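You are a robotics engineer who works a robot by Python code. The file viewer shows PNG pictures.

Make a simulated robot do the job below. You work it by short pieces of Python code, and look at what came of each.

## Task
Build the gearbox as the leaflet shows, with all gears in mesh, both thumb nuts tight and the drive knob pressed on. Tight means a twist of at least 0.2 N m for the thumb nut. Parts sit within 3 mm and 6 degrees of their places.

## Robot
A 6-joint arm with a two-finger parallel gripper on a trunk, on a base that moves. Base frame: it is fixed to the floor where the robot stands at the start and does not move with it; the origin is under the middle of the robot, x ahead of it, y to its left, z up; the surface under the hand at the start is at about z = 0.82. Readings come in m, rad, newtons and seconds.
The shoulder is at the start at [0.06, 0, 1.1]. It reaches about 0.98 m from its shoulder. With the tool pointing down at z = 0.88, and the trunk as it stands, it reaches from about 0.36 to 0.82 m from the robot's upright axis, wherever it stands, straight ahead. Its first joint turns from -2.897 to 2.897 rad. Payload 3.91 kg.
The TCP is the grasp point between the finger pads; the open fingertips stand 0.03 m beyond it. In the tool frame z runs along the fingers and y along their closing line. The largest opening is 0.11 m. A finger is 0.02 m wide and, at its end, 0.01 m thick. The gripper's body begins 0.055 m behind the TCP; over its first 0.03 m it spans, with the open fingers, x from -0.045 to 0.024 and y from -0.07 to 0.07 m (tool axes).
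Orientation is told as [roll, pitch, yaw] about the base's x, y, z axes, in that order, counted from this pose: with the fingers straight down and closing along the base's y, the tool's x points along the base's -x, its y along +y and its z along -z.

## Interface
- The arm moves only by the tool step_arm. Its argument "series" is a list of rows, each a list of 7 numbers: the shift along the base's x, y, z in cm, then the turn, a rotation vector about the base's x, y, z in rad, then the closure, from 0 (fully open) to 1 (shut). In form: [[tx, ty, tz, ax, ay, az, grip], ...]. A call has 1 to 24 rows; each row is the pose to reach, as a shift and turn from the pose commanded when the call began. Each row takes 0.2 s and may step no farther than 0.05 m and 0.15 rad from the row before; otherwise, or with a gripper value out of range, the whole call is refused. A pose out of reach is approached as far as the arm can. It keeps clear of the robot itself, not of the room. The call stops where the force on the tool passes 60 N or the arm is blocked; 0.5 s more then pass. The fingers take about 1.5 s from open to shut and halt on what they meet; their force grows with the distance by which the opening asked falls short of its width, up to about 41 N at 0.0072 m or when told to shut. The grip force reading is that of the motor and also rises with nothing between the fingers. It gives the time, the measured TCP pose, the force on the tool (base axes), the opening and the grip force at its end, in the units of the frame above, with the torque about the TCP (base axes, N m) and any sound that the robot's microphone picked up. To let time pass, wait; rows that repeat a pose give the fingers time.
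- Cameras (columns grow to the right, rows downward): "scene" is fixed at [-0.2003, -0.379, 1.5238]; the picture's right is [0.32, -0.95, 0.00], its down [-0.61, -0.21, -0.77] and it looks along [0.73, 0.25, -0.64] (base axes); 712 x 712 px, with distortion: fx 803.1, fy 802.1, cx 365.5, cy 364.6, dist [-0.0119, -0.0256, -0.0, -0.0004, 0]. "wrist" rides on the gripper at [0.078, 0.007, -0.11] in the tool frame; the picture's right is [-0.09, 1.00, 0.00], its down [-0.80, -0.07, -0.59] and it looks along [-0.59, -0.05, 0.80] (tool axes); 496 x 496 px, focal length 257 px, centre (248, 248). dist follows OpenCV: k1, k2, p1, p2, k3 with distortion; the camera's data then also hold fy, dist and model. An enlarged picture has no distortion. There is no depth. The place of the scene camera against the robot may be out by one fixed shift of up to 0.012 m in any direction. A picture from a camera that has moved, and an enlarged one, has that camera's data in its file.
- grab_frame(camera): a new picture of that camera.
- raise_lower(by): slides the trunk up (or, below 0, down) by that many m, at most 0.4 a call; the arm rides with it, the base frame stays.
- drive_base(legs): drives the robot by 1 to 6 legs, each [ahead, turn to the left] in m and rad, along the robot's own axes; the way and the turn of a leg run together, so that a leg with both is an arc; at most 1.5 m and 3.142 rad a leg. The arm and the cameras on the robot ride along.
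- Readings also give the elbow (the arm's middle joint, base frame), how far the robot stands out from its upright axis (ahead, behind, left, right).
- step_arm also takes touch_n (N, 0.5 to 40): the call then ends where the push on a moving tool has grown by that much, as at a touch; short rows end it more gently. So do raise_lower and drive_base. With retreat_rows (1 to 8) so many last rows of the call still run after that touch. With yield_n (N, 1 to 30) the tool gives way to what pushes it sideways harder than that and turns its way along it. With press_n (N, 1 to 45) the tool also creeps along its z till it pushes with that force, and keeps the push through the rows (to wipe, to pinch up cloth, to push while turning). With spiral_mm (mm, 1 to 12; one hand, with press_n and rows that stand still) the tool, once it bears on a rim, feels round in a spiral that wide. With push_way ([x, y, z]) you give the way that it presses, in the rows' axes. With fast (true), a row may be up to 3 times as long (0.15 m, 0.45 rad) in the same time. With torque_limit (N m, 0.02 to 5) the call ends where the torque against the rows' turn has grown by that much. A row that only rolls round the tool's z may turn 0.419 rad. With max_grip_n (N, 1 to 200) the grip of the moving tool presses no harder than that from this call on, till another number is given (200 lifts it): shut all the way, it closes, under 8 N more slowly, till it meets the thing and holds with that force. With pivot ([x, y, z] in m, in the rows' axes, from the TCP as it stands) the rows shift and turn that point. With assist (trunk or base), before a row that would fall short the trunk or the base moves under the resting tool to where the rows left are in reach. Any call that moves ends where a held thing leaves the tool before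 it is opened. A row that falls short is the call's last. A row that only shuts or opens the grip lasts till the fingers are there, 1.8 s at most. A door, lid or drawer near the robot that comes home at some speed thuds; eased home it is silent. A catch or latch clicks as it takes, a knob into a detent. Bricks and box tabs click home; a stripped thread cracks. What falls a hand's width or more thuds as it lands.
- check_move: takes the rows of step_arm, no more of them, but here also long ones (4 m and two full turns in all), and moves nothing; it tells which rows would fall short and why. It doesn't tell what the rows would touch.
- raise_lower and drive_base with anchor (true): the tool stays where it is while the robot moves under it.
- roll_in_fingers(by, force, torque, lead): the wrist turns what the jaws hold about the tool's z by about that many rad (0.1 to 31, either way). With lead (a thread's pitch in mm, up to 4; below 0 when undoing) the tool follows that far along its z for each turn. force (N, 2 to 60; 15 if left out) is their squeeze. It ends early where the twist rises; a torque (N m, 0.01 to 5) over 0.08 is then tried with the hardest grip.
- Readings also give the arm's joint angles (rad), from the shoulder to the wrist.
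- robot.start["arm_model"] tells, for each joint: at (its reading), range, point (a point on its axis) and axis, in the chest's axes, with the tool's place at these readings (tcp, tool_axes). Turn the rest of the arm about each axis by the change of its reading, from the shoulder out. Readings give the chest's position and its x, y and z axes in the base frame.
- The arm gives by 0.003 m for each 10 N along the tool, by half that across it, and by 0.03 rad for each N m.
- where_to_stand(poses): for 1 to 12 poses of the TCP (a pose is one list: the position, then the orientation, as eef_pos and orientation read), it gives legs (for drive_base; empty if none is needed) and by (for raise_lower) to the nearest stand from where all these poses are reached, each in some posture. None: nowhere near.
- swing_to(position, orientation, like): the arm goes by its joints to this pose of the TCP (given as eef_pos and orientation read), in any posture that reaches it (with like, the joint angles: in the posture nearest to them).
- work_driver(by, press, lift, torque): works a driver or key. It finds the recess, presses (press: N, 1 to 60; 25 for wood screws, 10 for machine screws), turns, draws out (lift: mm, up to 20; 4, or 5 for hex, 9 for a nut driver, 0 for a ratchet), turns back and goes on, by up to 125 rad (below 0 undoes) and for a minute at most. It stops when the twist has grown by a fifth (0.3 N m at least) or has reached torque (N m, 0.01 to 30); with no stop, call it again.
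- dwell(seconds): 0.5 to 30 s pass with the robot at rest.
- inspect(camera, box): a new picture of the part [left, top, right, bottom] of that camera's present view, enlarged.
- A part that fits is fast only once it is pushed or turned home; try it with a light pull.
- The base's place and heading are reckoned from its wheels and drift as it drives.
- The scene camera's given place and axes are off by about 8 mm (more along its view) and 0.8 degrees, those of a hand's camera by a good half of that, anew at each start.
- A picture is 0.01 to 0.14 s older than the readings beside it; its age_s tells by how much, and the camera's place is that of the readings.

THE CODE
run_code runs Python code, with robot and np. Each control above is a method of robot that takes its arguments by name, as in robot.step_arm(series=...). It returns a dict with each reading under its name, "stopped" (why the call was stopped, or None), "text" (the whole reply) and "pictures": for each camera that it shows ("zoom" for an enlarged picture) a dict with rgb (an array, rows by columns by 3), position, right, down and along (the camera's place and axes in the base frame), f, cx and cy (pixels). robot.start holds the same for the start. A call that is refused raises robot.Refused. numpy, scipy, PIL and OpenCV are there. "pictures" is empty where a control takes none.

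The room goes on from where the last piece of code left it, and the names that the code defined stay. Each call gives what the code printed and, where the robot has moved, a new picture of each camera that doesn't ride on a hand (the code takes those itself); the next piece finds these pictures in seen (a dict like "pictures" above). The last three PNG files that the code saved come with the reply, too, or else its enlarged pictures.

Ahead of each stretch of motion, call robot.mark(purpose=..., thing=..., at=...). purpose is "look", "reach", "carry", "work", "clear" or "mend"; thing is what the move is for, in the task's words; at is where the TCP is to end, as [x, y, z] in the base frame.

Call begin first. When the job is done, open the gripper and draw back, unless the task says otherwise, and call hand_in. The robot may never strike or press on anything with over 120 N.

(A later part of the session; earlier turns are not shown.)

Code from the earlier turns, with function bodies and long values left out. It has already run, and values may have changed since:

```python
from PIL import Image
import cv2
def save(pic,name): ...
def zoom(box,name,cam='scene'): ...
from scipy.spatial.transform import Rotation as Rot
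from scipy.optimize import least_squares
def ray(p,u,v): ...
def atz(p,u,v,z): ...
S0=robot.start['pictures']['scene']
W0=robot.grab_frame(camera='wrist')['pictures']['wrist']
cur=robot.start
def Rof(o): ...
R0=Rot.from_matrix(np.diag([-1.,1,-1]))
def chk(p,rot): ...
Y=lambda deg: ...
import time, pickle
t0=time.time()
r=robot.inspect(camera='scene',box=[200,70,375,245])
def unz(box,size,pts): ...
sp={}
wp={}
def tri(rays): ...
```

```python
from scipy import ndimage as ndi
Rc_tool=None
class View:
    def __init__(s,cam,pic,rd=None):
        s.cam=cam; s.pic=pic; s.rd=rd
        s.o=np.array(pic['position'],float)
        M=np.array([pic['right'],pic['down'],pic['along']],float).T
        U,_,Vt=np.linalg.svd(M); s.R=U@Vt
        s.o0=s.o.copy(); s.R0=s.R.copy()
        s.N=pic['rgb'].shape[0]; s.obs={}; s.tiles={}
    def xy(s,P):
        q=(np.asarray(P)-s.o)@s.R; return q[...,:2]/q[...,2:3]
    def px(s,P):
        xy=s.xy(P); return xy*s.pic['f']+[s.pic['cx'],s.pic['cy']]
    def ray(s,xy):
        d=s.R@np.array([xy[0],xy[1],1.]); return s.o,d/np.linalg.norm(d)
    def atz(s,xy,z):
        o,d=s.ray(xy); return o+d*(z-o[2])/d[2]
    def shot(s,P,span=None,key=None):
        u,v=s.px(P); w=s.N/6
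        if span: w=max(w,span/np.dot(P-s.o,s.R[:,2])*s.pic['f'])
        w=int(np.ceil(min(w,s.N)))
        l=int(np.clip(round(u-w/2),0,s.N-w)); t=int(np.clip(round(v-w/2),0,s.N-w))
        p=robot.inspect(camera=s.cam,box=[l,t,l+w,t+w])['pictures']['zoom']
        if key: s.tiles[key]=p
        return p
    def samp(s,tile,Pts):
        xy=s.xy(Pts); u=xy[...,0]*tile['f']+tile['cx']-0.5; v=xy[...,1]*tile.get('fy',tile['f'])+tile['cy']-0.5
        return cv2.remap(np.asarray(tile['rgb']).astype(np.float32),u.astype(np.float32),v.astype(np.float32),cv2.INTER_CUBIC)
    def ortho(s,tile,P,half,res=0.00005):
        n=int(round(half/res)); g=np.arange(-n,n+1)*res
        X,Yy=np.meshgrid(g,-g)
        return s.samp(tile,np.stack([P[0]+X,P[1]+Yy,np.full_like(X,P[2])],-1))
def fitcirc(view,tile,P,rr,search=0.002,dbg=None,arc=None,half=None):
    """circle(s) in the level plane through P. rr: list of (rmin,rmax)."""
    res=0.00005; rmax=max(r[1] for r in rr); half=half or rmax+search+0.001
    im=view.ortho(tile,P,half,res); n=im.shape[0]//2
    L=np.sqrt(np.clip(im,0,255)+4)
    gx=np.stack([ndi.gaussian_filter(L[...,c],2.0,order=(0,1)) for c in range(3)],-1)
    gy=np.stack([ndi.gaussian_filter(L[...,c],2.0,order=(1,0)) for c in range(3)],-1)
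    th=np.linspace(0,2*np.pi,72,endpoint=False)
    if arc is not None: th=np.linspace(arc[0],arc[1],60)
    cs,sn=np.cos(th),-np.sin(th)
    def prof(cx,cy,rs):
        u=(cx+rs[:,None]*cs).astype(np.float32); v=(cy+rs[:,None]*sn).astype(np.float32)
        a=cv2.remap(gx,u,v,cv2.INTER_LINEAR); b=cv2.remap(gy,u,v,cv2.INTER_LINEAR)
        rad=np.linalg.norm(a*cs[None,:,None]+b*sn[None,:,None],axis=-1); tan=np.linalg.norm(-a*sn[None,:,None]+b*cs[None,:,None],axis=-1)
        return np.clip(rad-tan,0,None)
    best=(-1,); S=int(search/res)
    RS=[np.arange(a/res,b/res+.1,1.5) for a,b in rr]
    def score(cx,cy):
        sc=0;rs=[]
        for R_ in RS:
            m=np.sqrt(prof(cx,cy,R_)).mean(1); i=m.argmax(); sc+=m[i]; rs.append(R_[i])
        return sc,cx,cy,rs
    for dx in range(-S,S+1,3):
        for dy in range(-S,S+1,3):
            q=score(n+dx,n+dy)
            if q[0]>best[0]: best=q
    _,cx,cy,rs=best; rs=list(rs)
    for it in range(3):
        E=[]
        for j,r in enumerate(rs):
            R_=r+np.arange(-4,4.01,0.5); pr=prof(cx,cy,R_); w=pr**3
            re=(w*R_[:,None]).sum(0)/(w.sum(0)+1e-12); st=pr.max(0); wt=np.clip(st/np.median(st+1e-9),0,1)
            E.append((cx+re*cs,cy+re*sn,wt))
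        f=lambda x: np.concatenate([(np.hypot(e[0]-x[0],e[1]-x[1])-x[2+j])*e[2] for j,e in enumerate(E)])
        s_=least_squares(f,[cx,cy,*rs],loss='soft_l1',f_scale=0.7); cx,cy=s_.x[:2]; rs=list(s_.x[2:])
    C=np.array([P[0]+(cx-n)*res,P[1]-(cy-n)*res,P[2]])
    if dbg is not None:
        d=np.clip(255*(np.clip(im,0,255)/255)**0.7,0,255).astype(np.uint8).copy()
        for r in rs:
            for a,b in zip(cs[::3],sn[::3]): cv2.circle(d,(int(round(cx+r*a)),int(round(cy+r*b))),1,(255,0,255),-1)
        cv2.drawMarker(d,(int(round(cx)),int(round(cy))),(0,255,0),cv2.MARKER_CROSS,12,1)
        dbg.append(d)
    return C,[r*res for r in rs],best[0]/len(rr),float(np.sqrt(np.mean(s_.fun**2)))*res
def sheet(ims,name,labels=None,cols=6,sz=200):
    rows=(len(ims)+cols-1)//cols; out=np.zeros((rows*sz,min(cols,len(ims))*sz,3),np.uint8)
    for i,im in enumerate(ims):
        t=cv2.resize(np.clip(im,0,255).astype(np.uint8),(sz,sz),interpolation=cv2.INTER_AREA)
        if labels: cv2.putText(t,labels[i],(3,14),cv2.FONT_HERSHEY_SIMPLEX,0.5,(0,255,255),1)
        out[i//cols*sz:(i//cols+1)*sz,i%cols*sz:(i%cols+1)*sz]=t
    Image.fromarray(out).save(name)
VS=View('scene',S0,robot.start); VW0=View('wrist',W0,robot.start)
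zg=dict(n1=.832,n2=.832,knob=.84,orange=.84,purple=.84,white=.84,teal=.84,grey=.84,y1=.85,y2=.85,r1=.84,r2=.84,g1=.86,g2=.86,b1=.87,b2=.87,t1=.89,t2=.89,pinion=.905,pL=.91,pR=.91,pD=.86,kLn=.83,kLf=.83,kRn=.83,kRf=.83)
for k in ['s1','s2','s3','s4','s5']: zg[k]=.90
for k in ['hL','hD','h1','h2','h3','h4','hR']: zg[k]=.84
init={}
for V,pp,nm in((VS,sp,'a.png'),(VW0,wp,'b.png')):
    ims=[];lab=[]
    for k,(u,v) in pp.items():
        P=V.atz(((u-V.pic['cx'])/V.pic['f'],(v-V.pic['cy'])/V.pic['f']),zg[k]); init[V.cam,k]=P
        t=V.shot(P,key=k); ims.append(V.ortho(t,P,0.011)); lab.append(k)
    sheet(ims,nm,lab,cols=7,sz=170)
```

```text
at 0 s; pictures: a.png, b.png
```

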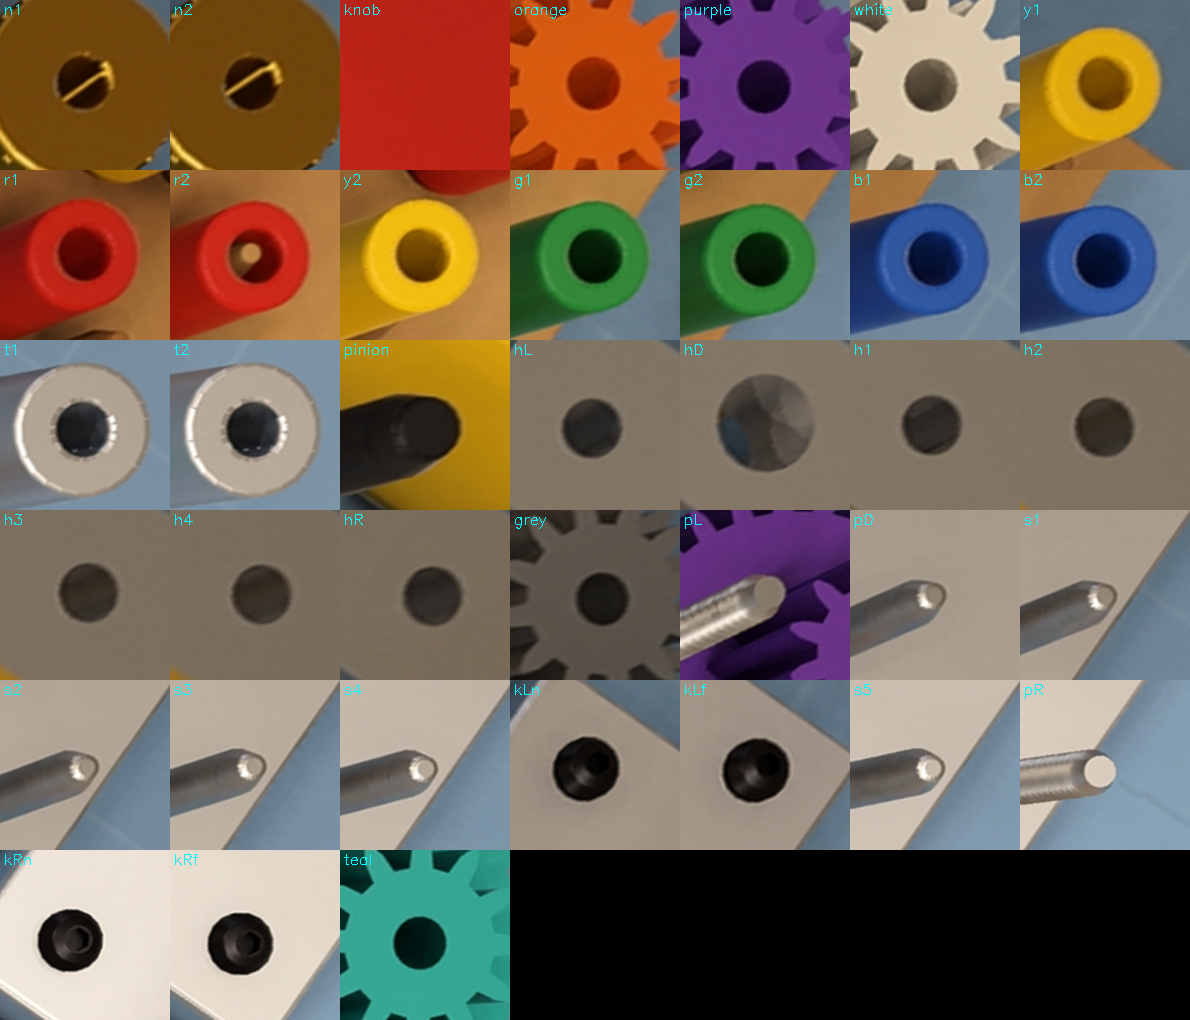

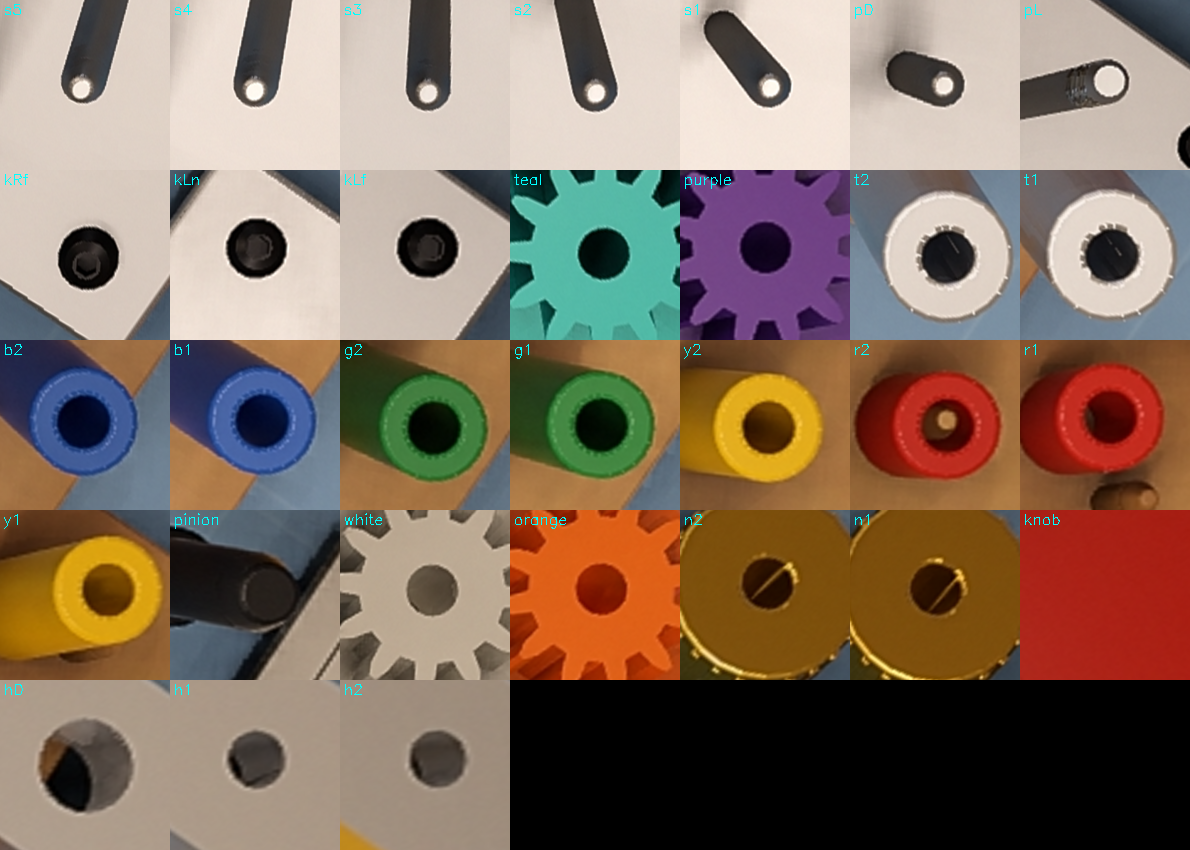

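```python
RR={}
for k in ['white','orange','teal','purple','grey','n1','n2','y1','y2','r1','r2','g1','g2','b1','b2','t1','t2']: RR[k]=[(0.0030,0.0038)]
for k in ['hL','h1','h2','h3','h4','h5','hR']: RR[k]=[(0.0034,0.0042)]
RR['hD']=[(0.0056,0.0066)]
for k in ['pD','s1','s2','s3','s4','s5']: RR[k]=[(0.001,0.0014)]
for k in ['pL','pR']: RR[k]=[(0.0018,0.0024)]
for k in ['kLn','kLf','kRn','kRf']: RR[k]=[(0.0036,0.0044)]
RR['pinion']=[(0.0028,0.0038)]
def meas(V,k,P,dbg=None,search=0.002,new=False,rr=None):
    t=V.shot(P,key=k) if (new or k not in V.tiles) else V.tiles[k]
    C,rs,sc,rms=fitcirc(V,t,P,rr or RR[k],search,dbg)
    V.obs[k]=dict(xy=V.xy(C),ar=rs[0]/np.dot(C-V.o,V.R[:,2]),sc=sc,rms=rms)
    return C,rs,sc,rms
for V,pp,nm in((VS,sp,'a.png'),(VW0,wp,'b.png')):
    ims=[];lab=[]
    for k in pp:
        if k not in RR: continue
        C,rs,sc,rms=meas(V,k,init[V.cam,k],ims,search=0.0015); lab.append(k)
        print(V.cam,k,C,round(rs[0]*1000,2),round(sc,2),round(rms*1000,3))
    sheet(ims,nm,lab,cols=7,sz=170)
```

```text
scene n1 [0.5537 0.1736 0.832 ] 3.38 0.65 0.047
scene n2 [0.5836 0.1455 0.832 ] 3.38 0.66 0.047
scene orange [0.5284 0.0504 0.84  ] 3.43 0.76 0.014
scene purple [ 0.5086 -0.049   0.84  ] 3.37 0.9 0.012
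scene white [0.4414 0.0048 0.84  ] 3.4 0.94 0.011
scene y1 [ 0.6098 -0.0359  0.85  ] 3.51 0.67 0.021
scene r1 [ 0.5931 -0.0572  0.84  ] 3.45 0.7 0.027
scene r2 [ 0.5795 -0.096   0.84  ] 3.48 0.69 0.025
scene y2 [ 0.5531 -0.1186  0.85  ] 3.51 0.79 0.017
scene g1 [ 0.5433 -0.1492  0.86  ] 3.47 0.92 0.024
scene g2 [ 0.5244 -0.1765  0.86  ] 3.47 0.94 0.021
scene b1 [ 0.5061 -0.2035  0.87  ] 3.49 0.78 0.024
scene b2 [ 0.4873 -0.2307  0.87  ] 3.49 0.84 0.021
scene t1 [ 0.4697 -0.2576  0.89  ] 3.49 0.95 0.044
scene t2 [ 0.4509 -0.2848  0.89  ] 3.5 0.98 0.04
scene pinion [ 0.6098 -0.1477  0.905 ] 3.85 0.54 0.044
scene hL [0.6848 0.1231 0.84  ] 3.78 0.76 0.014
scene hD [0.7257 0.0955 0.84  ] 6.28 0.57 0.02
scene h1 [0.7545 0.0759 0.84  ] 3.78 0.74 0.019
scene h2 [0.7851 0.0553 0.84  ] 3.78 0.72 0.022
scene h3 [0.8174 0.0334 0.84  ] 3.78 0.72 0.017
scene h4 [0.8514 0.0104 0.84  ] 3.79 0.68 0.023
scene hR [ 0.9277 -0.0413  0.84  ] 3.77 0.69 0.022
scene grey [ 0.8681 -0.1182  0.84  ] 3.34 0.75 0.017
scene pL [ 0.4211 -0.0753  0.91  ] 2.07 0.6 0.017
scene pD [ 0.3981 -0.1132  0.86  ] 1.36 0.53 0.047
scene s1 [ 0.3734 -0.1442  0.9   ] 1.06 0.57 0.02
scene s2 [ 0.3521 -0.1745  0.9   ] 1.07 0.58 0.021
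scene s3 [ 0.3297 -0.2066  0.9   ] 1.06 0.62 0.02
scene s4 [ 0.3061 -0.2404  0.9   ] 1.06 0.64 0.029
scene kLn [ 0.4023 -0.0454  0.83  ] 4.13 1.14 0.055
scene kLf [ 0.4543 -0.0819  0.83  ] 4.13 1.16 0.059
scene s5 [ 0.2813 -0.2758  0.9   ] 1.07 0.63 0.03
scene pR [ 0.2524 -0.3164  0.91  ] 2.05 0.9 0.013
scene kRn [ 0.2174 -0.3098  0.83  ] 4.08 0.89 0.048
scene kRf [ 0.2694 -0.3463  0.83  ] 4.09 0.93 0.05
scene teal [ 0.3815 -0.3425  0.84  ] 3.38 1.19 0.014
wrist s5 [ 0.2947 -0.2757  0.9   ] 1.15 0.98 0.044
wrist s4 [ 0.3188 -0.2412  0.9   ] 1.18 1.02 0.051
wrist s3 [ 0.3418 -0.2084  0.9   ] 1.19 1.02 0.052
wrist s2 [ 0.3636 -0.1773  0.9   ] 1.19 1.01 0.049
wrist s1 [ 0.3842 -0.1479  0.9   ] 1.17 1.05 0.041
wrist pD [ 0.4044 -0.1208  0.86  ] 1.18 1.02 0.041
wrist pL [ 0.4309 -0.081   0.91  ] 2.04 1.3 0.018
wrist kRf [ 0.284  -0.3451  0.83  ] 3.96 1.49 0.056
wrist kLn [ 0.4136 -0.0523  0.83  ] 3.8 1.46 0.027
wrist kLf [ 0.4642 -0.0878  0.83  ] 3.81 1.37 0.033
wrist teal [ 0.3922 -0.3422  0.84  ] 3.28 1.3 0.027
wrist purple [ 0.5157 -0.0565  0.84  ] 3.25 1.02 0.025
wrist t2 [ 0.4582 -0.2859  0.89  ] 3.38 0.99 0.032
wrist t1 [ 0.4765 -0.2595  0.89  ] 3.37 1.14 0.038
wrist b2 [ 0.4944 -0.2329  0.87  ] 3.41 0.95 0.029
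wrist b1 [ 0.5126 -0.2065  0.87  ] 3.4 0.9 0.022
wrist g2 [ 0.5308 -0.1802  0.86  ] 3.4 0.99 0.026
wrist g1 [ 0.5489 -0.1539  0.86  ] 3.4 1.0 0.032
wrist y2 [ 0.5587 -0.1242  0.85  ] 3.39 0.93 0.028
wrist r2 [ 0.5847 -0.1022  0.84  ] 3.42 0.71 0.026
wrist r1 [ 0.5976 -0.0647  0.84  ] 3.4 0.76 0.031
wrist y1 [ 0.61   -0.0434  0.85  ] 3.85 0.21 0.072
wrist pinion [ 0.6156 -0.1494  0.905 ] 3.67 0.51 0.066
wrist white [ 0.4503 -0.0044  0.84  ] 3.3 0.98 0.026
wrist orange [0.5347 0.0395 0.84  ] 3.29 0.88 0.035
wrist n2 [0.5874 0.1308 0.832 ] 3.28 0.85 0.036
wrist n1 [0.5583 0.158  0.832 ] 3.29 0.83 0.038
wrist hD [0.7253 0.0826 0.84  ] 6.0 0.73 0.04
wrist h1 [0.7533 0.0636 0.84  ] 3.63 0.81 0.035
wrist h2 [0.783  0.0437 0.84  ] 3.63 0.74 0.031
at 0 s; pictures: a.png, b.png
```

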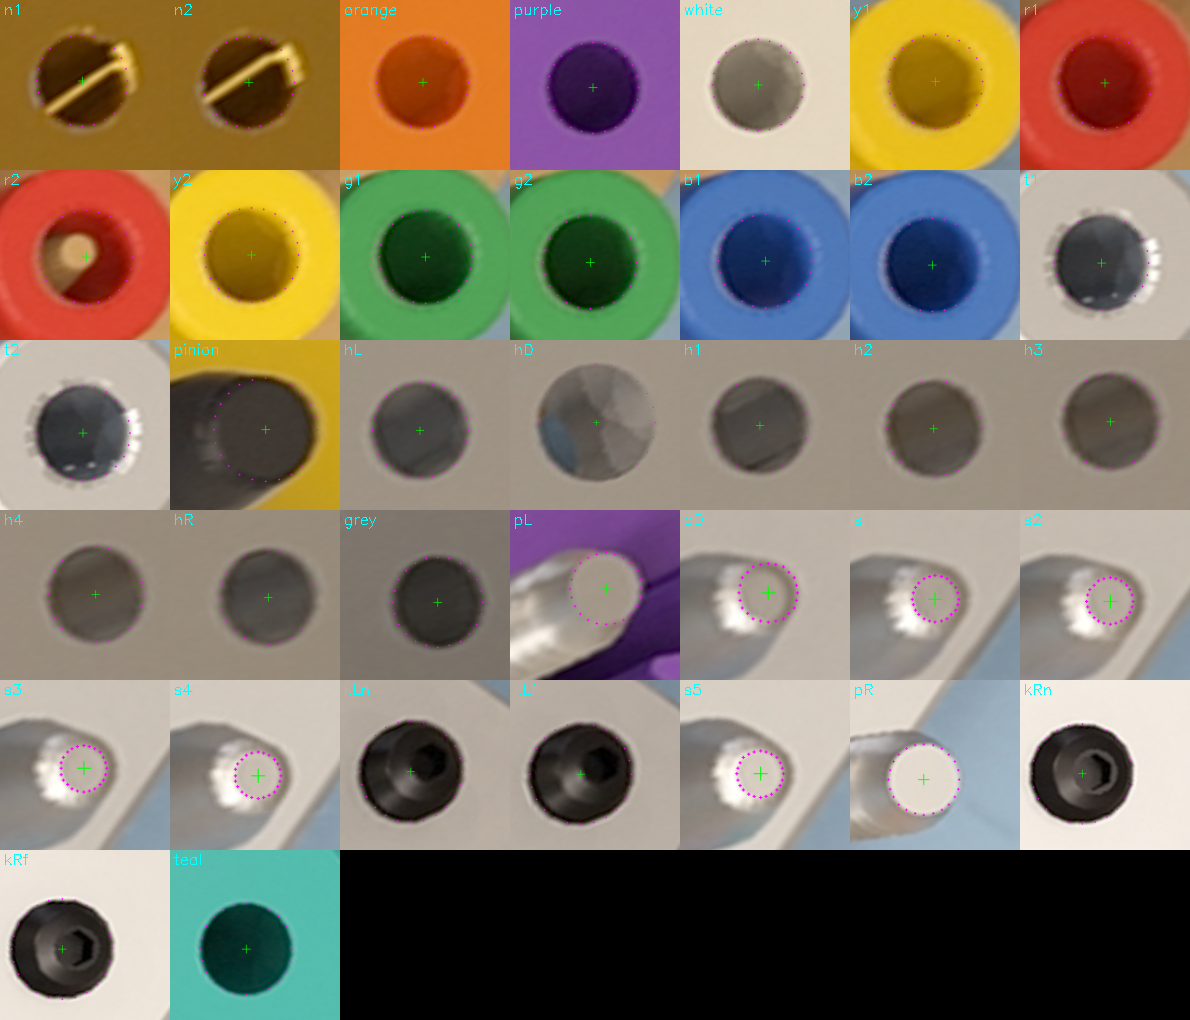

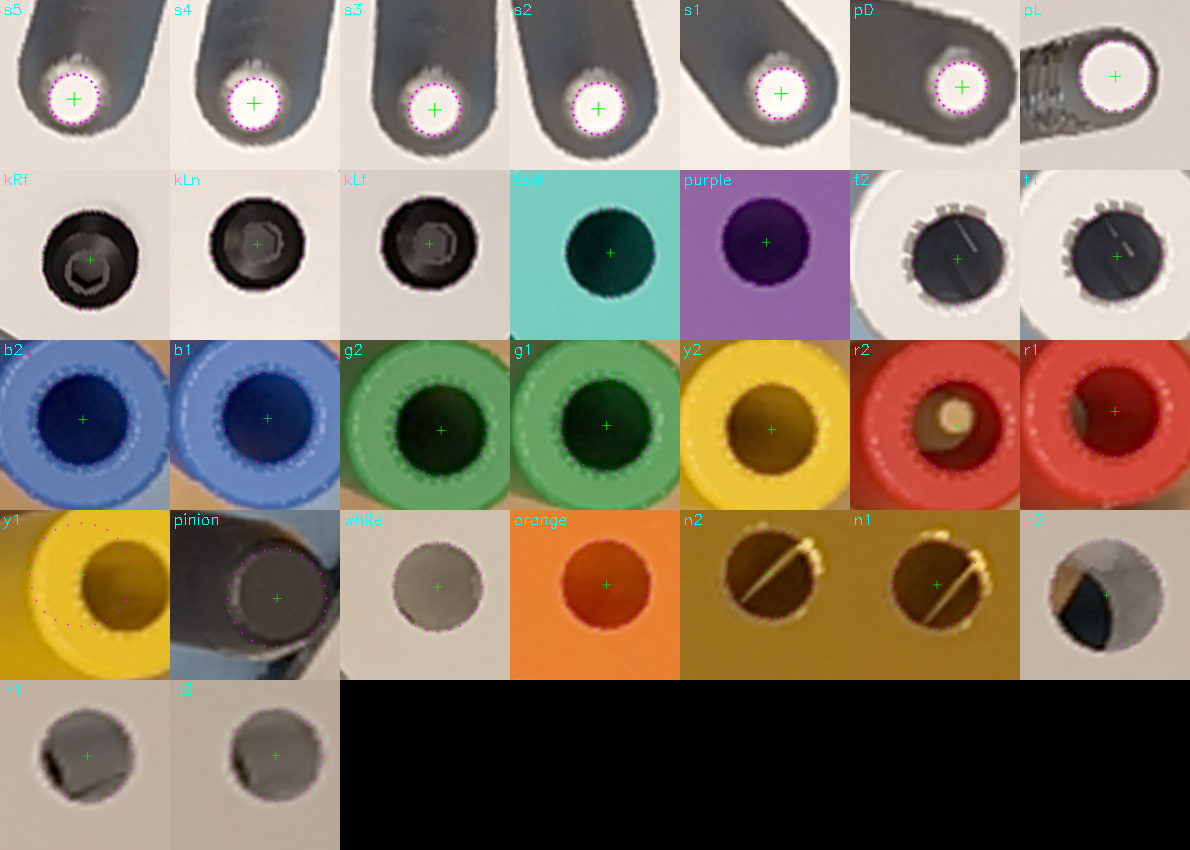

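```python
P=init['wrist','y1']+[0.003,0,0]
print(meas(VW0,'y1',P))
print(meas(VS,'pD',init['scene','pD'],rr=[(0.0010,0.00115)]))
def toolpose(rd):
    return np.array(rd['eef_pos'],float),(Rof(rd['orientation'])*R0).as_matrix()
p,Rt=toolpose(robot.start)
fing0={}
ims=[]
for V in (VW0,VS):
    for sg in (-1,1):
        P=p+Rt@np.array([0,sg*0.057,0.022])
        t=V.shot(P); fing0[V.cam,sg]=t
        im=np.clip(255*(t['rgb']/255.)**0.6,0,255).astype(np.uint8).copy()
        for x in(-0.01,0.01):
            for y in (0.055,0.065):
                for z in (0.03,0.02):
                    q=V.xy(p+Rt@np.array([x,sg*y,z]))*t['f']+[t['cx'],t['cy']]
                    cv2.circle(im,(int(q[0]),int(q[1])),3,(255,0,0) if z==0.03 else (255,255,0),-1)
        ims.append(im)
sheet(ims,'a.png',cols=2,sz=496)
```

```text
(array([ 0.6134, -0.0442,  0.85  ]), [np.float64(0.003384732703921593)], np.float64(0.8309150683301466), 3.530944401960346e-05)
(array([ 0.3979, -0.1134,  0.86  ]), [np.float64(0.0010644589273681978)], np.float64(0.5138267191417607), 2.4286198961951516e-05)
at 0 s; pictures: a.png
```

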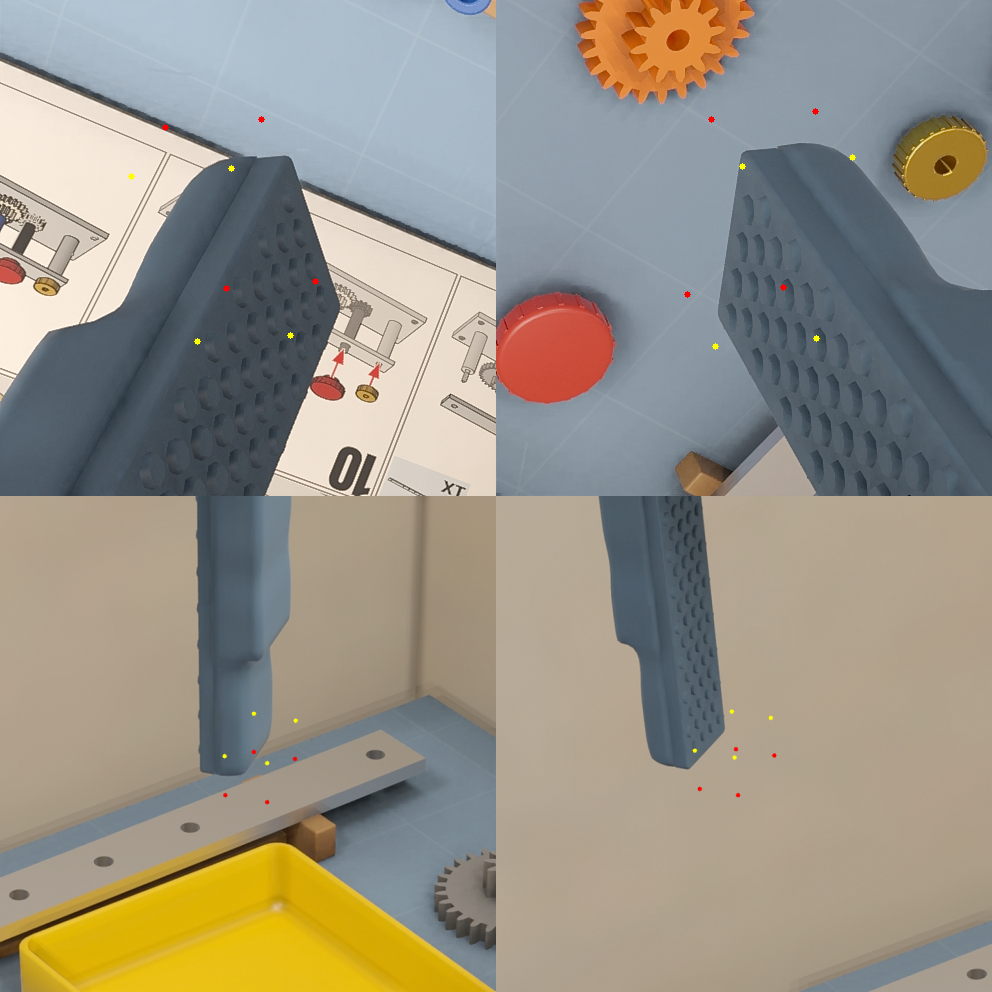

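```python
def txy(t,u,v,s=1): return np.array([(u*s-t['cx'])/t['f'],(v*s-t['cy'])/t['f']])
k_=712/496
FO=[(VW0,[0.01,-0.055,0.03],txy(fing0['wrist',-1],291,155)),(VW0,[-0.01,-0.055,0.03],txy(fing0['wrist',-1],341,307)),
    (VW0,[0.01,0.055,0.03],txy(fing0['wrist',1],247,150)),(VW0,[-0.01,0.055,0.03],txy(fing0['wrist',1],221,315)),
    (VS,[0.01,0.055,0.03],txy(fing0['scene',1],193,274,k_)),(VS,[-0.01,0.055,0.03],txy(fing0['scene',1],229,237,k_)),(VS,[0.01,-0.055,0.03],txy(fing0['scene',-1],200,277,k_))]
# nominal hand-eye
p,Rt=toolpose(robot.start)
print(Rt.T@(VW0.o0-p)); print((Rt.T@VW0.R0).T)
HE_t=np.array([0.078,0.007,-0.11]); 
HE_R=Rt.T@VW0.R0
```

```text
[ 0.0793  0.0068 -0.1096]
[[-0.09    0.9959  0.0018]
 [-0.8006 -0.0713 -0.595 ]
 [-0.5924 -0.055   0.8038]]
at 0 s; pictures: none, as the robot has not moved
```

```python
from scipy.spatial.transform import Slerp
from scipy.interpolate import PchipInterpolator
CMD={'p':np.array(robot.start['eef_pos'],float),'R':Rot.identity(),'g':0.0}
LOG=[]
def gw(w): return float(np.clip(1-w/0.11,0,1))
def brief(r):
    print('t',r['time_s'],'pos',r['eef_pos'],'ori',r['orientation'],'F',r['contact_force'],'M',r['moment'],'w',r['width'],'gf',r['gripper_force'],'stop',r['stopped'])
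    known=('time_s','eef_pos','orientation','contact_force','moment','width','gripper_force','joint angles','elbow','trunk travel','robot x','stands out','chest')
    for l in r['text'].split('\n'):
        if not l.startswith(known): print('   >',l)
def send(poses,**kw):
    """poses: list of (p,Rot,grip), absolute"""
    global cur
    rows=[[*map(float,(np.array(p)-CMD['p'])*100),*map(float,(R*CMD['R'].inv()).as_rotvec()),float(g)] for p,R,g in poses]
    r=robot.step_arm(series=rows,**kw); cur=r
    CMD['p'],CMD['R'],CMD['g']=np.array(poses[-1][0],float),poses[-1][1],poses[-1][2]
    if r['stopped'] or kw.get('press_n') or kw.get('yield_n'):
        CMD['p']=np.array(r['eef_pos'],float); CMD['R']=Rof(r['orientation'])
    LOG.append((dict(CMD),{k:v for k,v in r.items() if k!='pictures'},{k:v for k,v in r['pictures'].get('wrist',{}).items() if k!='rgb'}))
    brief(r); return r
def path(wps,R1=None,g=None,v=0.04,w=0.135,blend=0.025,rspan=(0,1),gspan=(0,0.6),n=None):
    """smooth path from the commanded pose through waypoints (corners rounded)"""
    P=[CMD['p']]+[np.array(a,float) for a in wps]; R1=R1 or CMD['R']; g=CMD['g'] if g is None else g
    pts=[P[0]]
    for i in range(1,len(P)-1):
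        a,b,c=P[i-1:i+2]; la,lc=np.linalg.norm(b-a),np.linalg.norm(c-b)
        bl=blend[i-1] if isinstance(blend,(list,tuple)) else blend
        A=b+(a-b)/la*min(bl,la*(0.5 if i>1 else 1)); C=b+(c-b)/lc*min(bl,lc*(0.5 if i<len(P)-2 else 1))
        for s in np.linspace(0,1,12): pts.append((1-s)**2*A+2*s*(1-s)*b+s*s*C)
    pts.append(P[-1]); pts=np.array(pts)
    L=np.r_[0,np.cumsum(np.linalg.norm(np.diff(pts,axis=0),axis=1)+1e-9)]
    rv=(R1*CMD['R'].inv()).as_rotvec(); ang=np.linalg.norm(rv)
    def ease(u,a=0.25):
        u=np.clip(u,0,1); vm=1/(1-a)
        return np.where(u<a,vm*u*u/(2*a),np.where(u>1-a,1-vm*(1-u)**2/(2*a),vm*(u-a/2)))
    for N in range(n or 2,60):
        u=np.arange(N+1)/N; s=ease(u)*L[-1]
        Q=np.stack([np.interp(s,L,pts[:,j]) for j in range(3)],1)
        f=ease((u-rspan[0])/(rspan[1]-rspan[0]),0.15)
        if np.diff(s).max()<=v and np.diff(f).max()*ang<=w: break
    fg=np.clip((u-gspan[0])/(gspan[1]-gspan[0]+1e-9),0,1)
    return [(Q[i],Rot.from_rotvec(rv*f[i])*CMD['R'],CMD['g']+(g-CMD['g'])*fg[i]) for i in range(1,N+1)]
def go(wps,R1=None,g=None,kw={},**k):
    ps=path(wps,R1,g,**k)
    while ps:
        r=send(ps[:24],**kw); ps=ps[24:]
        if r['stopped']: break
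    return r
def wview():
    pic=robot.grab_frame(camera='wrist')['pictures']['wrist']; return View('wrist',pic,{k:v for k,v in cur.items() if k!='pictures'})
robot.mark(purpose='reach',thing='blue spacer',at=[0.492,-0.232,0.885])
r=go([[0.455,-0.165,1.07]],Y(-62),gw(0.07),gspan=(0,1))
print(r['pictures'].keys())
VW1=wview(); save(VW1.pic,'w.png')
print({k:v for k,v in VW1.pic.items() if k!='rgb'}); print({k:v for k,v in r['pictures']['wrist'].items() if k!='rgb'})
p,Rt=toolpose(r); print(Rt.T@(VW1.o0-p)); print((Rt.T@VW1.R0).T)
Rt=(CMD['R']*R0).as_matrix(); print(Rt.T@(VW1.o0-CMD['p'])); print((Rt.T@VW1.R0).T)
print(r['text'])
```

```text
t 2.5 pos [0.4546, -0.1654, 1.07] ori [0.003, -0.001, -1.084] F [-0.3, -0.3, 0.8] M [-0.02, 0.01, -0.02] w 0.0701 gf 0.0 stop None
   > joints allow a turn about the tool's z of: [2.269, -3.665]
dict_keys([])
{'position': array([ 0.4232, -0.0932,  1.1793]), 'right': array([0.9215, 0.3884, 0.0043]), 'down': array([ 0.3099, -0.7417,  0.5948]), 'along': array([ 0.2342, -0.5468, -0.8038]), 'f': 257.0, 'cx': 248.0, 'cy': 248.0, 'age_s': 0.042}
Traceback (most recent call last):
  File "code15", line 56, in <module>
    print({k:v for k,v in VW1.pic.items() if k!='rgb'}); print({k:v for k,v in r['pictures']['wrist'].items() if k!='rgb'})
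                                                                               ~~~~~~~~~~~~~^^^^^^^^^
KeyError: 'wrist'
at 2 s; pictures: scene, w.png
```

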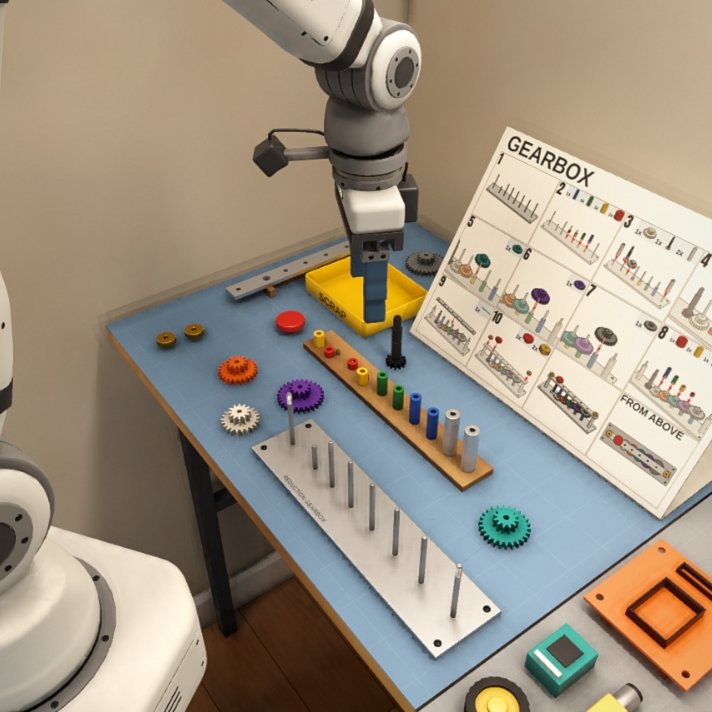

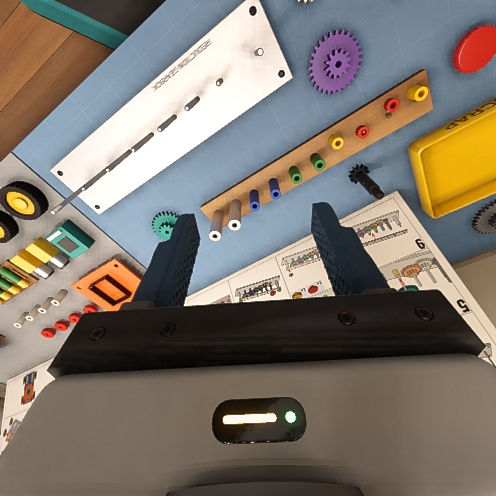

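```python
p,Rt=toolpose(r); print(Rt.T@(VW1.o0-p)); print((Rt.T@VW1.R0).T)
Rt=(CMD['R']*R0).as_matrix(); print(Rt.T@(VW1.o0-CMD['p'])); print((Rt.T@VW1.R0).T)
print(r['text'])
GROUP={}
for g_,ks in dict(gear=['white','orange','teal','purple','grey'],nut=['n1','n2'],y=['y1','y2'],r=['r1','r2'],g=['g1','g2'],b=['b1','b2'],t=['t1','t2'],s=['s1','s2','s3','s4','s5'],p=['pL','pR'],k=['kLn','kLf','kRn','kRf'],h=['hL','hD','h1','h2','h3','h4','hR'],pinion=['pinion'],pD=['pD']).items():
    for k in ks: GROUP[k]=g_
SIG=lambda k: 0.0004 if k[0]=='k' else 0.0003 if k=='pinion' else 0.00012 if k[0] in 'n' or k[:2] in('y1','y2','r1','r2','g1','g2','b1','b2','t1','t2') else 0.00007
MAP={k:init['scene',k].copy() for k in GROUP}
CAL={'s':np.zeros(6),'w':np.zeros(6)}
def corr(o,R,c): return o+R@c[3:], R@Rot.from_rotvec(c[:3]).as_matrix()
def nomtool(V):
    Rt=V.R0@HE_R.T; return V.o0-Rt@HE_t,Rt
def BA(views,sp_=0.0003,sr_=0.001,verbose=True):
    keys=[k for k in MAP if any(k in V.obs for V in views)]; groups=sorted({GROUP[k] for k in keys})
    WV=[V for V in views if V.cam=='wrist']
    x0=np.r_[CAL['s'],CAL['w'],np.zeros(6*len(WV)),np.concatenate([MAP[k][:2] for k in keys]),[np.mean([MAP[k][2] for k in keys if GROUP[k]==g]) for g in groups]]
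    i1=12+6*len(WV); i2=i1+2*len(keys); gi=np.array([groups.index(GROUP[k]) for k in keys])
    pre={}
    for V in views:
        ks=[k for k in V.obs if k in keys]
        pre[V]=(np.array([keys.index(k) for k in ks],int),np.array([V.obs[k]['xy'] for k in ks]).reshape(-1,2),np.array([SIG(k) for k in ks]),ks)
    def unpack(x):
        pts=np.c_[x[i1:i2].reshape(-1,2),x[i2:][gi]]; poses={}; tools={}
        for V in views:
            if V.cam=='scene': poses[V]=corr(V.o0,V.R0,x[:6])
            else:
                j=12+6*WV.index(V); pt,Rt=nomtool(V); dR=Rot.from_rotvec(x[j:j+3]).as_matrix()
                pt=pt+x[j+3:j+6]; Rt=dR@Rt; tools[V]=(pt,Rt)
                poses[V]=corr(pt+Rt@HE_t,Rt@HE_R,x[6:12])
        return pts,poses,tools
    def res(x,det=False):
        pts,poses,tools=unpack(x); out=[];D={}
        for V in views:
            idx,xy,sg,ks=pre[V]
            if not len(idx): continue
            o,R=poses[V]; q=(pts[idx]-o)@R; e=(q[:,:2]/q[:,2:]-xy)*q[:,2:]**2/np.linalg.norm(q,axis=1)[:,None]
            out.append((e/sg[:,None]).ravel()); D[V]=dict(zip(ks,e))
        fe=[]
        for V,Pt,xy in FO:
            pt,Rt=tools[VW0 if V.cam=='scene' else V]; o,R=poses[V]; q=(pt+Rt@np.array(Pt)-o)@R
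            e=(q[:2]/q[2]-xy)*q[2]; out.append(e/0.0005); fe.append(e)
        out+= [x[:3]/0.012,x[3:6]/0.008,x[6:9]/0.007,x[9:12]/0.004]
        pv=x[12:i1].reshape(-1,6); out+=[(pv[:,:3]/sr_).ravel(),(pv[:,3:]/sp_).ravel()]
        return (D,fe) if det else np.concatenate(out)
    s=least_squares(res,x0,x_scale=0.001,loss='soft_l1',f_scale=2.0); x=s.x
    pts,poses,tools=unpack(x); CAL['s']=x[:6].copy(); CAL['w']=x[6:12].copy()
    for k,P in zip(keys,pts): MAP[k]=P.copy()
    for V in views:
        V.o,V.R=poses[V]
        if V in tools: V.tool=tools[V]
    if verbose:
        cov=np.linalg.inv(s.jac.T@s.jac); sd=np.sqrt(np.diag(cov))
        print('cost',s.cost,len(s.fun)); print('scene',x[:6]*1000,'+-',sd[:6]*1000); print('wrist',x[6:12]*1000,'+-',sd[6:12]*1000); print('per view',x[12:i1].reshape(-1,6)*1000)
        D,fe=res(x,True)
        for V in D: print(V.cam,'rms mm',round(float(np.sqrt(np.mean(np.array(list(D[V].values()))**2)))*1000,3),{k:np.round(e*1000,2).tolist() for k,e in D[V].items() if np.linalg.norm(e)>2.5*SIG(k)})
        print('fingers',np.round(np.array(fe)*1000,2).tolist())
        print('z',{g:(round(z,4),round(d*1000,2)) for g,z,d in zip(groups,x[i2:].tolist(),sd[i2:].tolist())}, 'xy sd',np.median(sd[i1:i2])*1000)
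BA([VS,VW0])
def applycal(V):
    V.o,V.R=corr(V.o0,V.R0,CAL['w' if V.cam=='wrist' else 's'])
    if V.cam=='wrist': V.tool=nomtool(V)
    return V
def measall(V,keys,name='a.png',search=0.0015):
    ims=[];lab=[]
    for k in keys:
        u,v=V.px(MAP[k])
        if not(6<u<V.N-6 and 6<v<V.N-6): continue
        C,rs,sc,rms=meas(V,k,MAP[k],ims,search=search,new=True); lab.append(k)
        print(k,np.round((C-MAP[k])[:2]*1000,2),round(rs[0]*1000,2),round(sc,2),round(rms*1000,3),end=' | ')
    print()
    if ims: sheet(ims,name,lab,cols=7,sz=150)
applycal(VW1)
measall(VW1,['pL','pD','s1','s2','s3','s4','s5','pR','kLn','kLf','kRn','kRf','purple','teal','grey','y1','y2','r1','r2','g1','g2','b1','b2','t1','t2','pinion'],search=0.003)
```

```text
[ 0.0784  0.0064 -0.1094]
[[-0.0878  0.9961 -0.0012]
 [-0.8011 -0.0713 -0.5942]
 [-0.592  -0.0512  0.8043]]
[ 0.0783  0.0056 -0.1093]
[[-0.0897  0.996  -0.0043]
 [-0.8004 -0.0746 -0.5948]
 [-0.5928 -0.0499  0.8038]]
time_s: 2.5
eef_pos: [0.4546, -0.1654, 1.07]
orientation: [0.003, -0.001, -1.084]
contact_force: [-0.3, -0.3, 0.8]
moment: [-0.02, 0.01, -0.02]
width: 0.0701
gripper_force: 0.0
joint angles: [0.398, 0.208, 0.0, 2.063, 0.003, 0.869, 0.684]
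elbow: [0.17, -0.0454, 1.4842]
joints allow a turn about the tool's z of: [2.269, -3.665]
trunk travel left (down, up): [-0.525, 0.085]
robot x, y, heading: [0.0009, -0.0006, 0.003]
stands out: [0.515, 0.26, 0.263, 0.263]
chest position: [-0.0003, -0.0005, 1.0999]
chest axes: [[1.0, 0.0, -0.0002], [0.0, 1.0, 0.0], [0.0002, 0.0, 1.0]]
cost 12.143663763396507 166
scene [ 1.4657  6.5082  1.5782  0.0957  0.7223 37.9424] +- [1.5743 3.1707 2.602  2.602  1.3516 3.4006]
wrist [-3.2412  3.0231  6.7799 -3.9711 -4.5953 -0.6636] +- [2.2956 2.6199 3.0333 0.5006 0.4606 0.609 ]
per view [[ 0.0768 -0.0571  0.0295 -0.0145 -0.0048  0.014 ]]
scene rms mm 0.011 {}
wrist rms mm 0.012 {}
fingers [[-0.01, -0.45], [0.32, 0.31], [-0.25, -0.44], [-0.17, 0.25], [-0.13, 0.25], [0.37, -0.73], [-0.25, 0.1]]
z {'b': (0.8727, 1.79), 'g': (0.8628, 1.86), 'gear': (0.8429, 1.94), 'h': (0.8429, 2.25), 'k': (0.8316, 2.05), 'nut': (0.8362, 2.04), 'p': (0.9094, 1.58), 'pD': (0.8669, 1.8), 'pinion': (0.901, 1.84), 'r': (0.8431, 2.0), 's': (0.9005, 1.63), 't': (0.8929, 1.68), 'y': (0.853, 1.94)} xy sd 1.1246651630701934
pL [ 1.2  -0.35] 1.97 1.29 0.012 | pD [ 1.51 -0.16] 1.18 0.94 0.048 | s1 [ 1.6  -0.03] 1.17 1.0 0.042 | s2 [1.78 0.11] 1.19 0.97 0.049 | s3 [1.94 0.33] 1.19 0.95 0.051 | s4 [2.09 0.81] 1.39 0.88 0.066 | s5 [2.35 1.07] 1.4 0.84 0.064 | pR [2.57 1.05] 1.97 1.04 0.016 | kLn [ 1.37 -0.39] 3.82 1.64 0.026 | kLf [ 1.25 -0.22] 3.8 1.54 0.025 | kRn [2.57 0.75] 3.9 1.42 0.055 | kRf [2.41 1.01] 3.87 1.37 0.052 | purple [ 1.05 -0.25] 3.27 1.19 0.018 | teal [1.8 1. ] 3.17 1.26 0.027 | y1 [ 0.75 -0.21] 3.37 0.79 0.027 | y2 [0.94 0.  ] 3.37 0.99 0.02 | r1 [ 0.83 -0.12] 3.39 0.72 0.024 | r2 [ 0.92 -0.04] 3.39 0.84 0.025 | g1 [0.94 0.09] 3.37 1.1 0.02 | g2 [1.03 0.21] 3.37 1.11 0.018 | b1 [1.08 0.32] 3.37 0.99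 0.023 | b2 [1.14 0.46] 3.36 1.01 0.022 | t1 [1.18 0.59] 3.33 1.15 0.041 | t2 [1.29 0.71] 3.32 1.17 0.033 | pinion [1.19 0.34] 3.49 0.71 0.059 |
at 2 s; pictures: a.png
```

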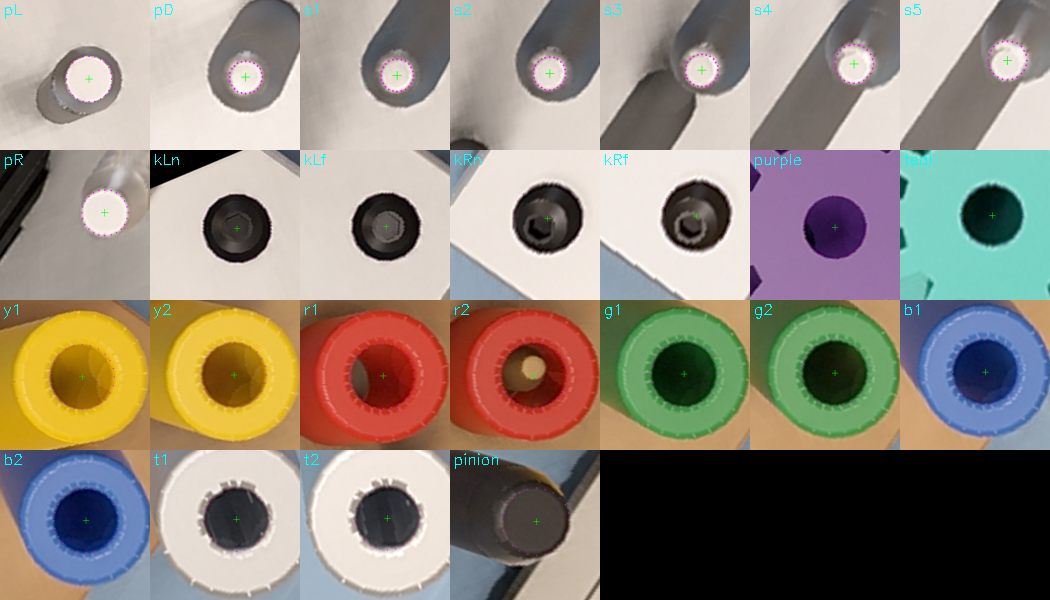

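```python
for k in ('s4','s5'): print(meas(VW1,k,VW1.atz(VW1.obs[k]['xy'],MAP[k][2]),rr=[(0.001,0.0012)],search=0.0006))
VIEWS=[VS,VW0,VW1]
BA(VIEWS)
def fingershot(V,w,name='a.png'):
    pt,Rt=V.tool; ims=[];T={}
    for sg in (-1,1):
        t=V.shot(pt+Rt@np.array([0,sg*(w/2+0.002),0.024])); T[sg]=t
        im=np.clip(255*(t['rgb']/255.)**0.6,0,255).astype(np.uint8).copy()
        for x in(-0.01,0.01):
            for y in (w/2,w/2+0.01):
                q=V.xy(pt+Rt@np.array([x,sg*y,0.03]))*t['f']+[t['cx'],t['cy']]
                cv2.circle(im,(int(q[0]),int(q[1])),2,(255,0,0),-1)
        ims.append(im)
    sheet(ims,name,cols=2,sz=496); return T
fing1=fingershot(VW1,0.0701)
zoom([0,330,130,460],'b.png','wrist')
```

```text
(array([ 0.3177, -0.2405,  0.9005]), [np.float64(0.0011563498524276468)], np.float64(0.8114692763402928), 3.799280268677652e-05)
(array([ 0.2939, -0.2742,  0.9005]), [np.float64(0.001111890014435254)], np.float64(0.7706951860036129), 2.100876812539199e-05)
cost 17.69479010252598 222
scene [ 2.0316  6.7177  0.7965  1.0972  2.672  31.5407] +- [1.0864 2.784  2.2844 2.3203 0.9663 2.6696]
wrist [-4.4834  2.2658  6.3757 -3.8939 -4.5774 -1.4838] +- [1.1944 2.2098 2.8101 0.4247 0.3003 0.5094]
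per view [[ 0.3772 -0.1198  0.5968  0.1593 -0.1094 -0.2496]
 [-0.163   0.3612 -0.4909 -0.1737  0.1065  0.2699]]
scene rms mm 0.017 {}
wrist rms mm 0.035 {}
wrist rms mm 0.041 {}
fingers [[0.31, -0.58], [0.63, 0.08], [-0.49, -0.49], [-0.4, 0.11], [-0.0, 0.02], [0.42, -0.86], [-1.05, -0.23]]
z {'b': (0.8693, 1.2), 'g': (0.8593, 1.26), 'gear': (0.8391, 1.29), 'h': (0.8391, 1.6), 'k': (0.8276, 1.36), 'nut': (0.8323, 1.39), 'p': (0.9062, 1.04), 'pD': (0.8633, 1.19), 'pinion': (0.8975, 1.31), 'r': (0.8393, 1.37), 's': (0.8972, 1.06), 't': (0.8897, 1.12), 'y': (0.8494, 1.32)} xy sd 0.7456544098065215
at 2 s; pictures: a.png, b.png
```

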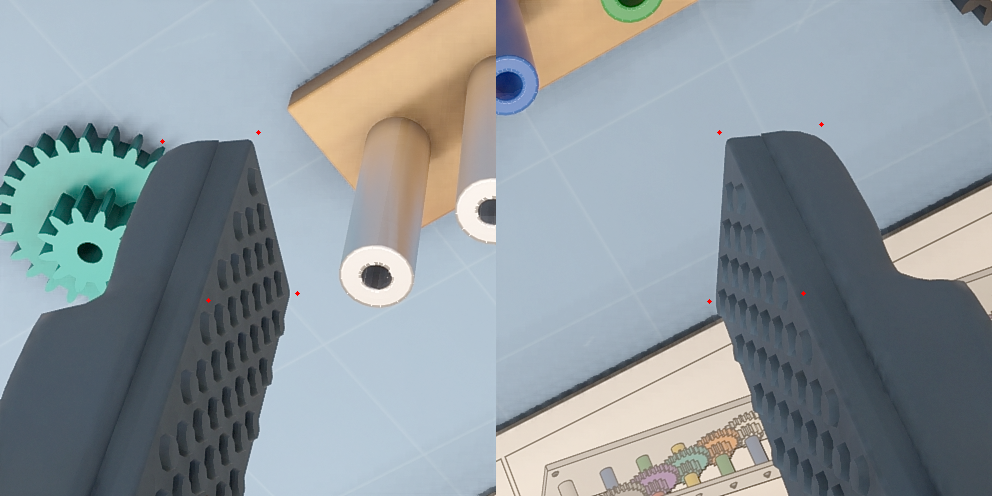

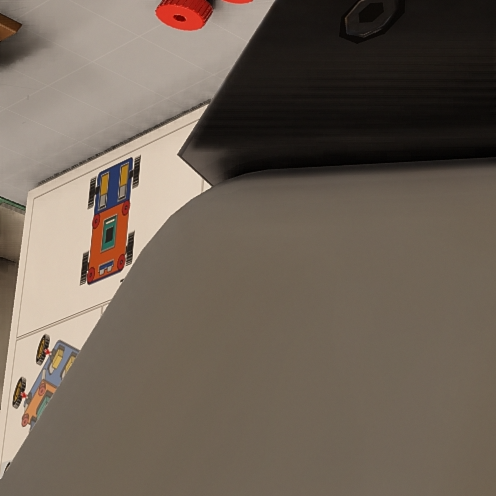

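```python
FO+= [(VW1,[0.01,-0.03505,0.03],txy(fing1[-1],252,140)),(VW1,[-0.01,-0.03505,0.03],txy(fing1[-1],290,295)),(VW1,[0.01,0.03505,0.03],txy(fing1[1],726-496,138)),(VW1,[-0.01,0.03505,0.03],txy(fing1[1],716-496,303))]
d=MAP['pL']-MAP['pR']; TH=np.degrees(np.arctan2(d[1],d[0])); print(TH,np.linalg.norm(d))
d=MAP['g1']-MAP['t2']; print(np.degrees(np.arctan2(d[1],d[0])))
T_=np.array([np.cos(np.radians(TH)),np.sin(np.radians(TH)),0]); N_=np.array([T_[1],-T_[0],0]); Z_=np.array([0,0,1.])
for k,P in MAP.items(): print(k,P,'n %.4f t %.4f'%(P@N_,P@T_))
YAW=TH-180
def xyz(P,z): return np.array([P[0],P[1],z])
r=go([xyz(MAP['b2'],1.0),xyz(MAP['b2'],0.95)],Y(YAW),gw(0.028),gspan=(0,1),blend=0.05)
VW2=applycal(wview()); save(VW2.pic,'w.png')
def report(V):
    p,Rt=toolpose(V.rd); print('cam in eef',Rt.T@(V.o0-p)*1000, 'rot',Rot.from_matrix(Rt.T@V.R0@HE_R.T).as_rotvec()*1000)
    pt,Rt=nomtool(V); print('camtool-cmd',(pt-CMD['p'])*1000,'rot',Rot.from_matrix(Rt@(CMD['R']*R0).as_matrix().T).as_rotvec()*1000)
report(VW2)
```

```text
54.7201867251411 0.28578551608270064
55.02804664860009
white [ 0.4481 -0.0059  0.8391] n 0.3692 t 0.2540
orange [0.5329 0.0379 0.8391] n 0.4131 t 0.3388
teal [ 0.3887 -0.3425  0.8391] n 0.5151 t -0.0551
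purple [ 0.5134 -0.0583  0.8391] n 0.4527 t 0.2489
grey [ 0.8638 -0.127   0.8391] n 0.7785 t 0.3953
n1 [0.5568 0.1564 0.8323] n 0.3642 t 0.4493
n2 [0.5858 0.1291 0.8323] n 0.4037 t 0.4437
y1 [ 0.6112 -0.0463  0.8494] n 0.5257 t 0.3153
y2 [ 0.5559 -0.1261  0.8494] n 0.5266 t 0.2181
r1 [ 0.5953 -0.0667  0.8393] n 0.5245 t 0.2894
r2 [ 0.5821 -0.1042  0.8393] n 0.5354 t 0.2511
g1 [ 0.5459 -0.1559  0.8593] n 0.5357 t 0.1881
g2 [ 0.5276 -0.1821  0.8593] n 0.5359 t 0.1560
b1 [ 0.5092 -0.2083  0.8693] n 0.5360 t 0.1241
b2 [ 0.4909 -0.2345  0.8693] n 0.5362 t 0.0921
t1 [ 0.4726 -0.2607  0.8897] n 0.5364 t 0.0601
t2 [ 0.4543 -0.2869  0.8897] n 0.5365 t 0.0281
s1 [ 0.3813 -0.1498  0.8972] n 0.3978 t 0.0980
s2 [ 0.3606 -0.1791  0.8972] n 0.3978 t 0.0620
s3 [ 0.3386 -0.2101  0.8972] n 0.3978 t 0.0241
s4 [ 0.3155 -0.2427  0.8972] n 0.3978 t -0.0159
s5 [ 0.2913 -0.277   0.8972] n 0.3978 t -0.0579
pL [ 0.4286 -0.0828  0.9062] n 0.3977 t 0.1799
pR [ 0.2636 -0.3161  0.9062] n 0.3977 t -0.1059
kLn [ 0.4114 -0.0535  0.8276] n 0.3668 t 0.1939
kLf [ 0.462  -0.0893  0.8276] n 0.4288 t 0.1940
kRn [ 0.2302 -0.3097  0.8276] n 0.3668 t -0.1198
kRf [ 0.2808 -0.3455  0.8276] n 0.4288 t -0.1198
hL [0.6854 0.1079 0.8391] n 0.4972 t 0.4839
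hD [0.7252 0.081  0.8391] n 0.5452 t 0.4850
h1 [0.7533 0.0619 0.8391] n 0.5792 t 0.4856
h2 [0.7831 0.0417 0.8391] n 0.6152 t 0.4864
h3 [0.8146 0.0204 0.8391] n 0.6532 t 0.4872
h4 [ 0.8478 -0.002   0.8391] n 0.6932 t 0.4880
hR [ 0.9223 -0.0525  0.8391] n 0.7833 t 0.4898
pinion [ 0.6178 -0.1526  0.8975] n 0.5925 t 0.2322
pD [ 0.4009 -0.1221  0.8633] n 0.3978 t 0.1319
t 5.1 pos [0.4904, -0.233, 0.9489] ori [0.0, -0.004, -2.185] F [1.2, 0.0, 0.0] M [-0.01, 0.02, 0.0] w 0.0276 gf 0.1 stop None
   > joints allow a turn about the tool's z of: [1.222, -4.712]
cam in eef [  77.483     6.7253 -108.5108] rot [-2.1149  3.0942 -2.1697]
camtool-cmd [-0.5391  1.2724 -2.8436] rot [-1.9575 -1.2013  3.7191]
at 5 s; pictures: scene, w.png
```

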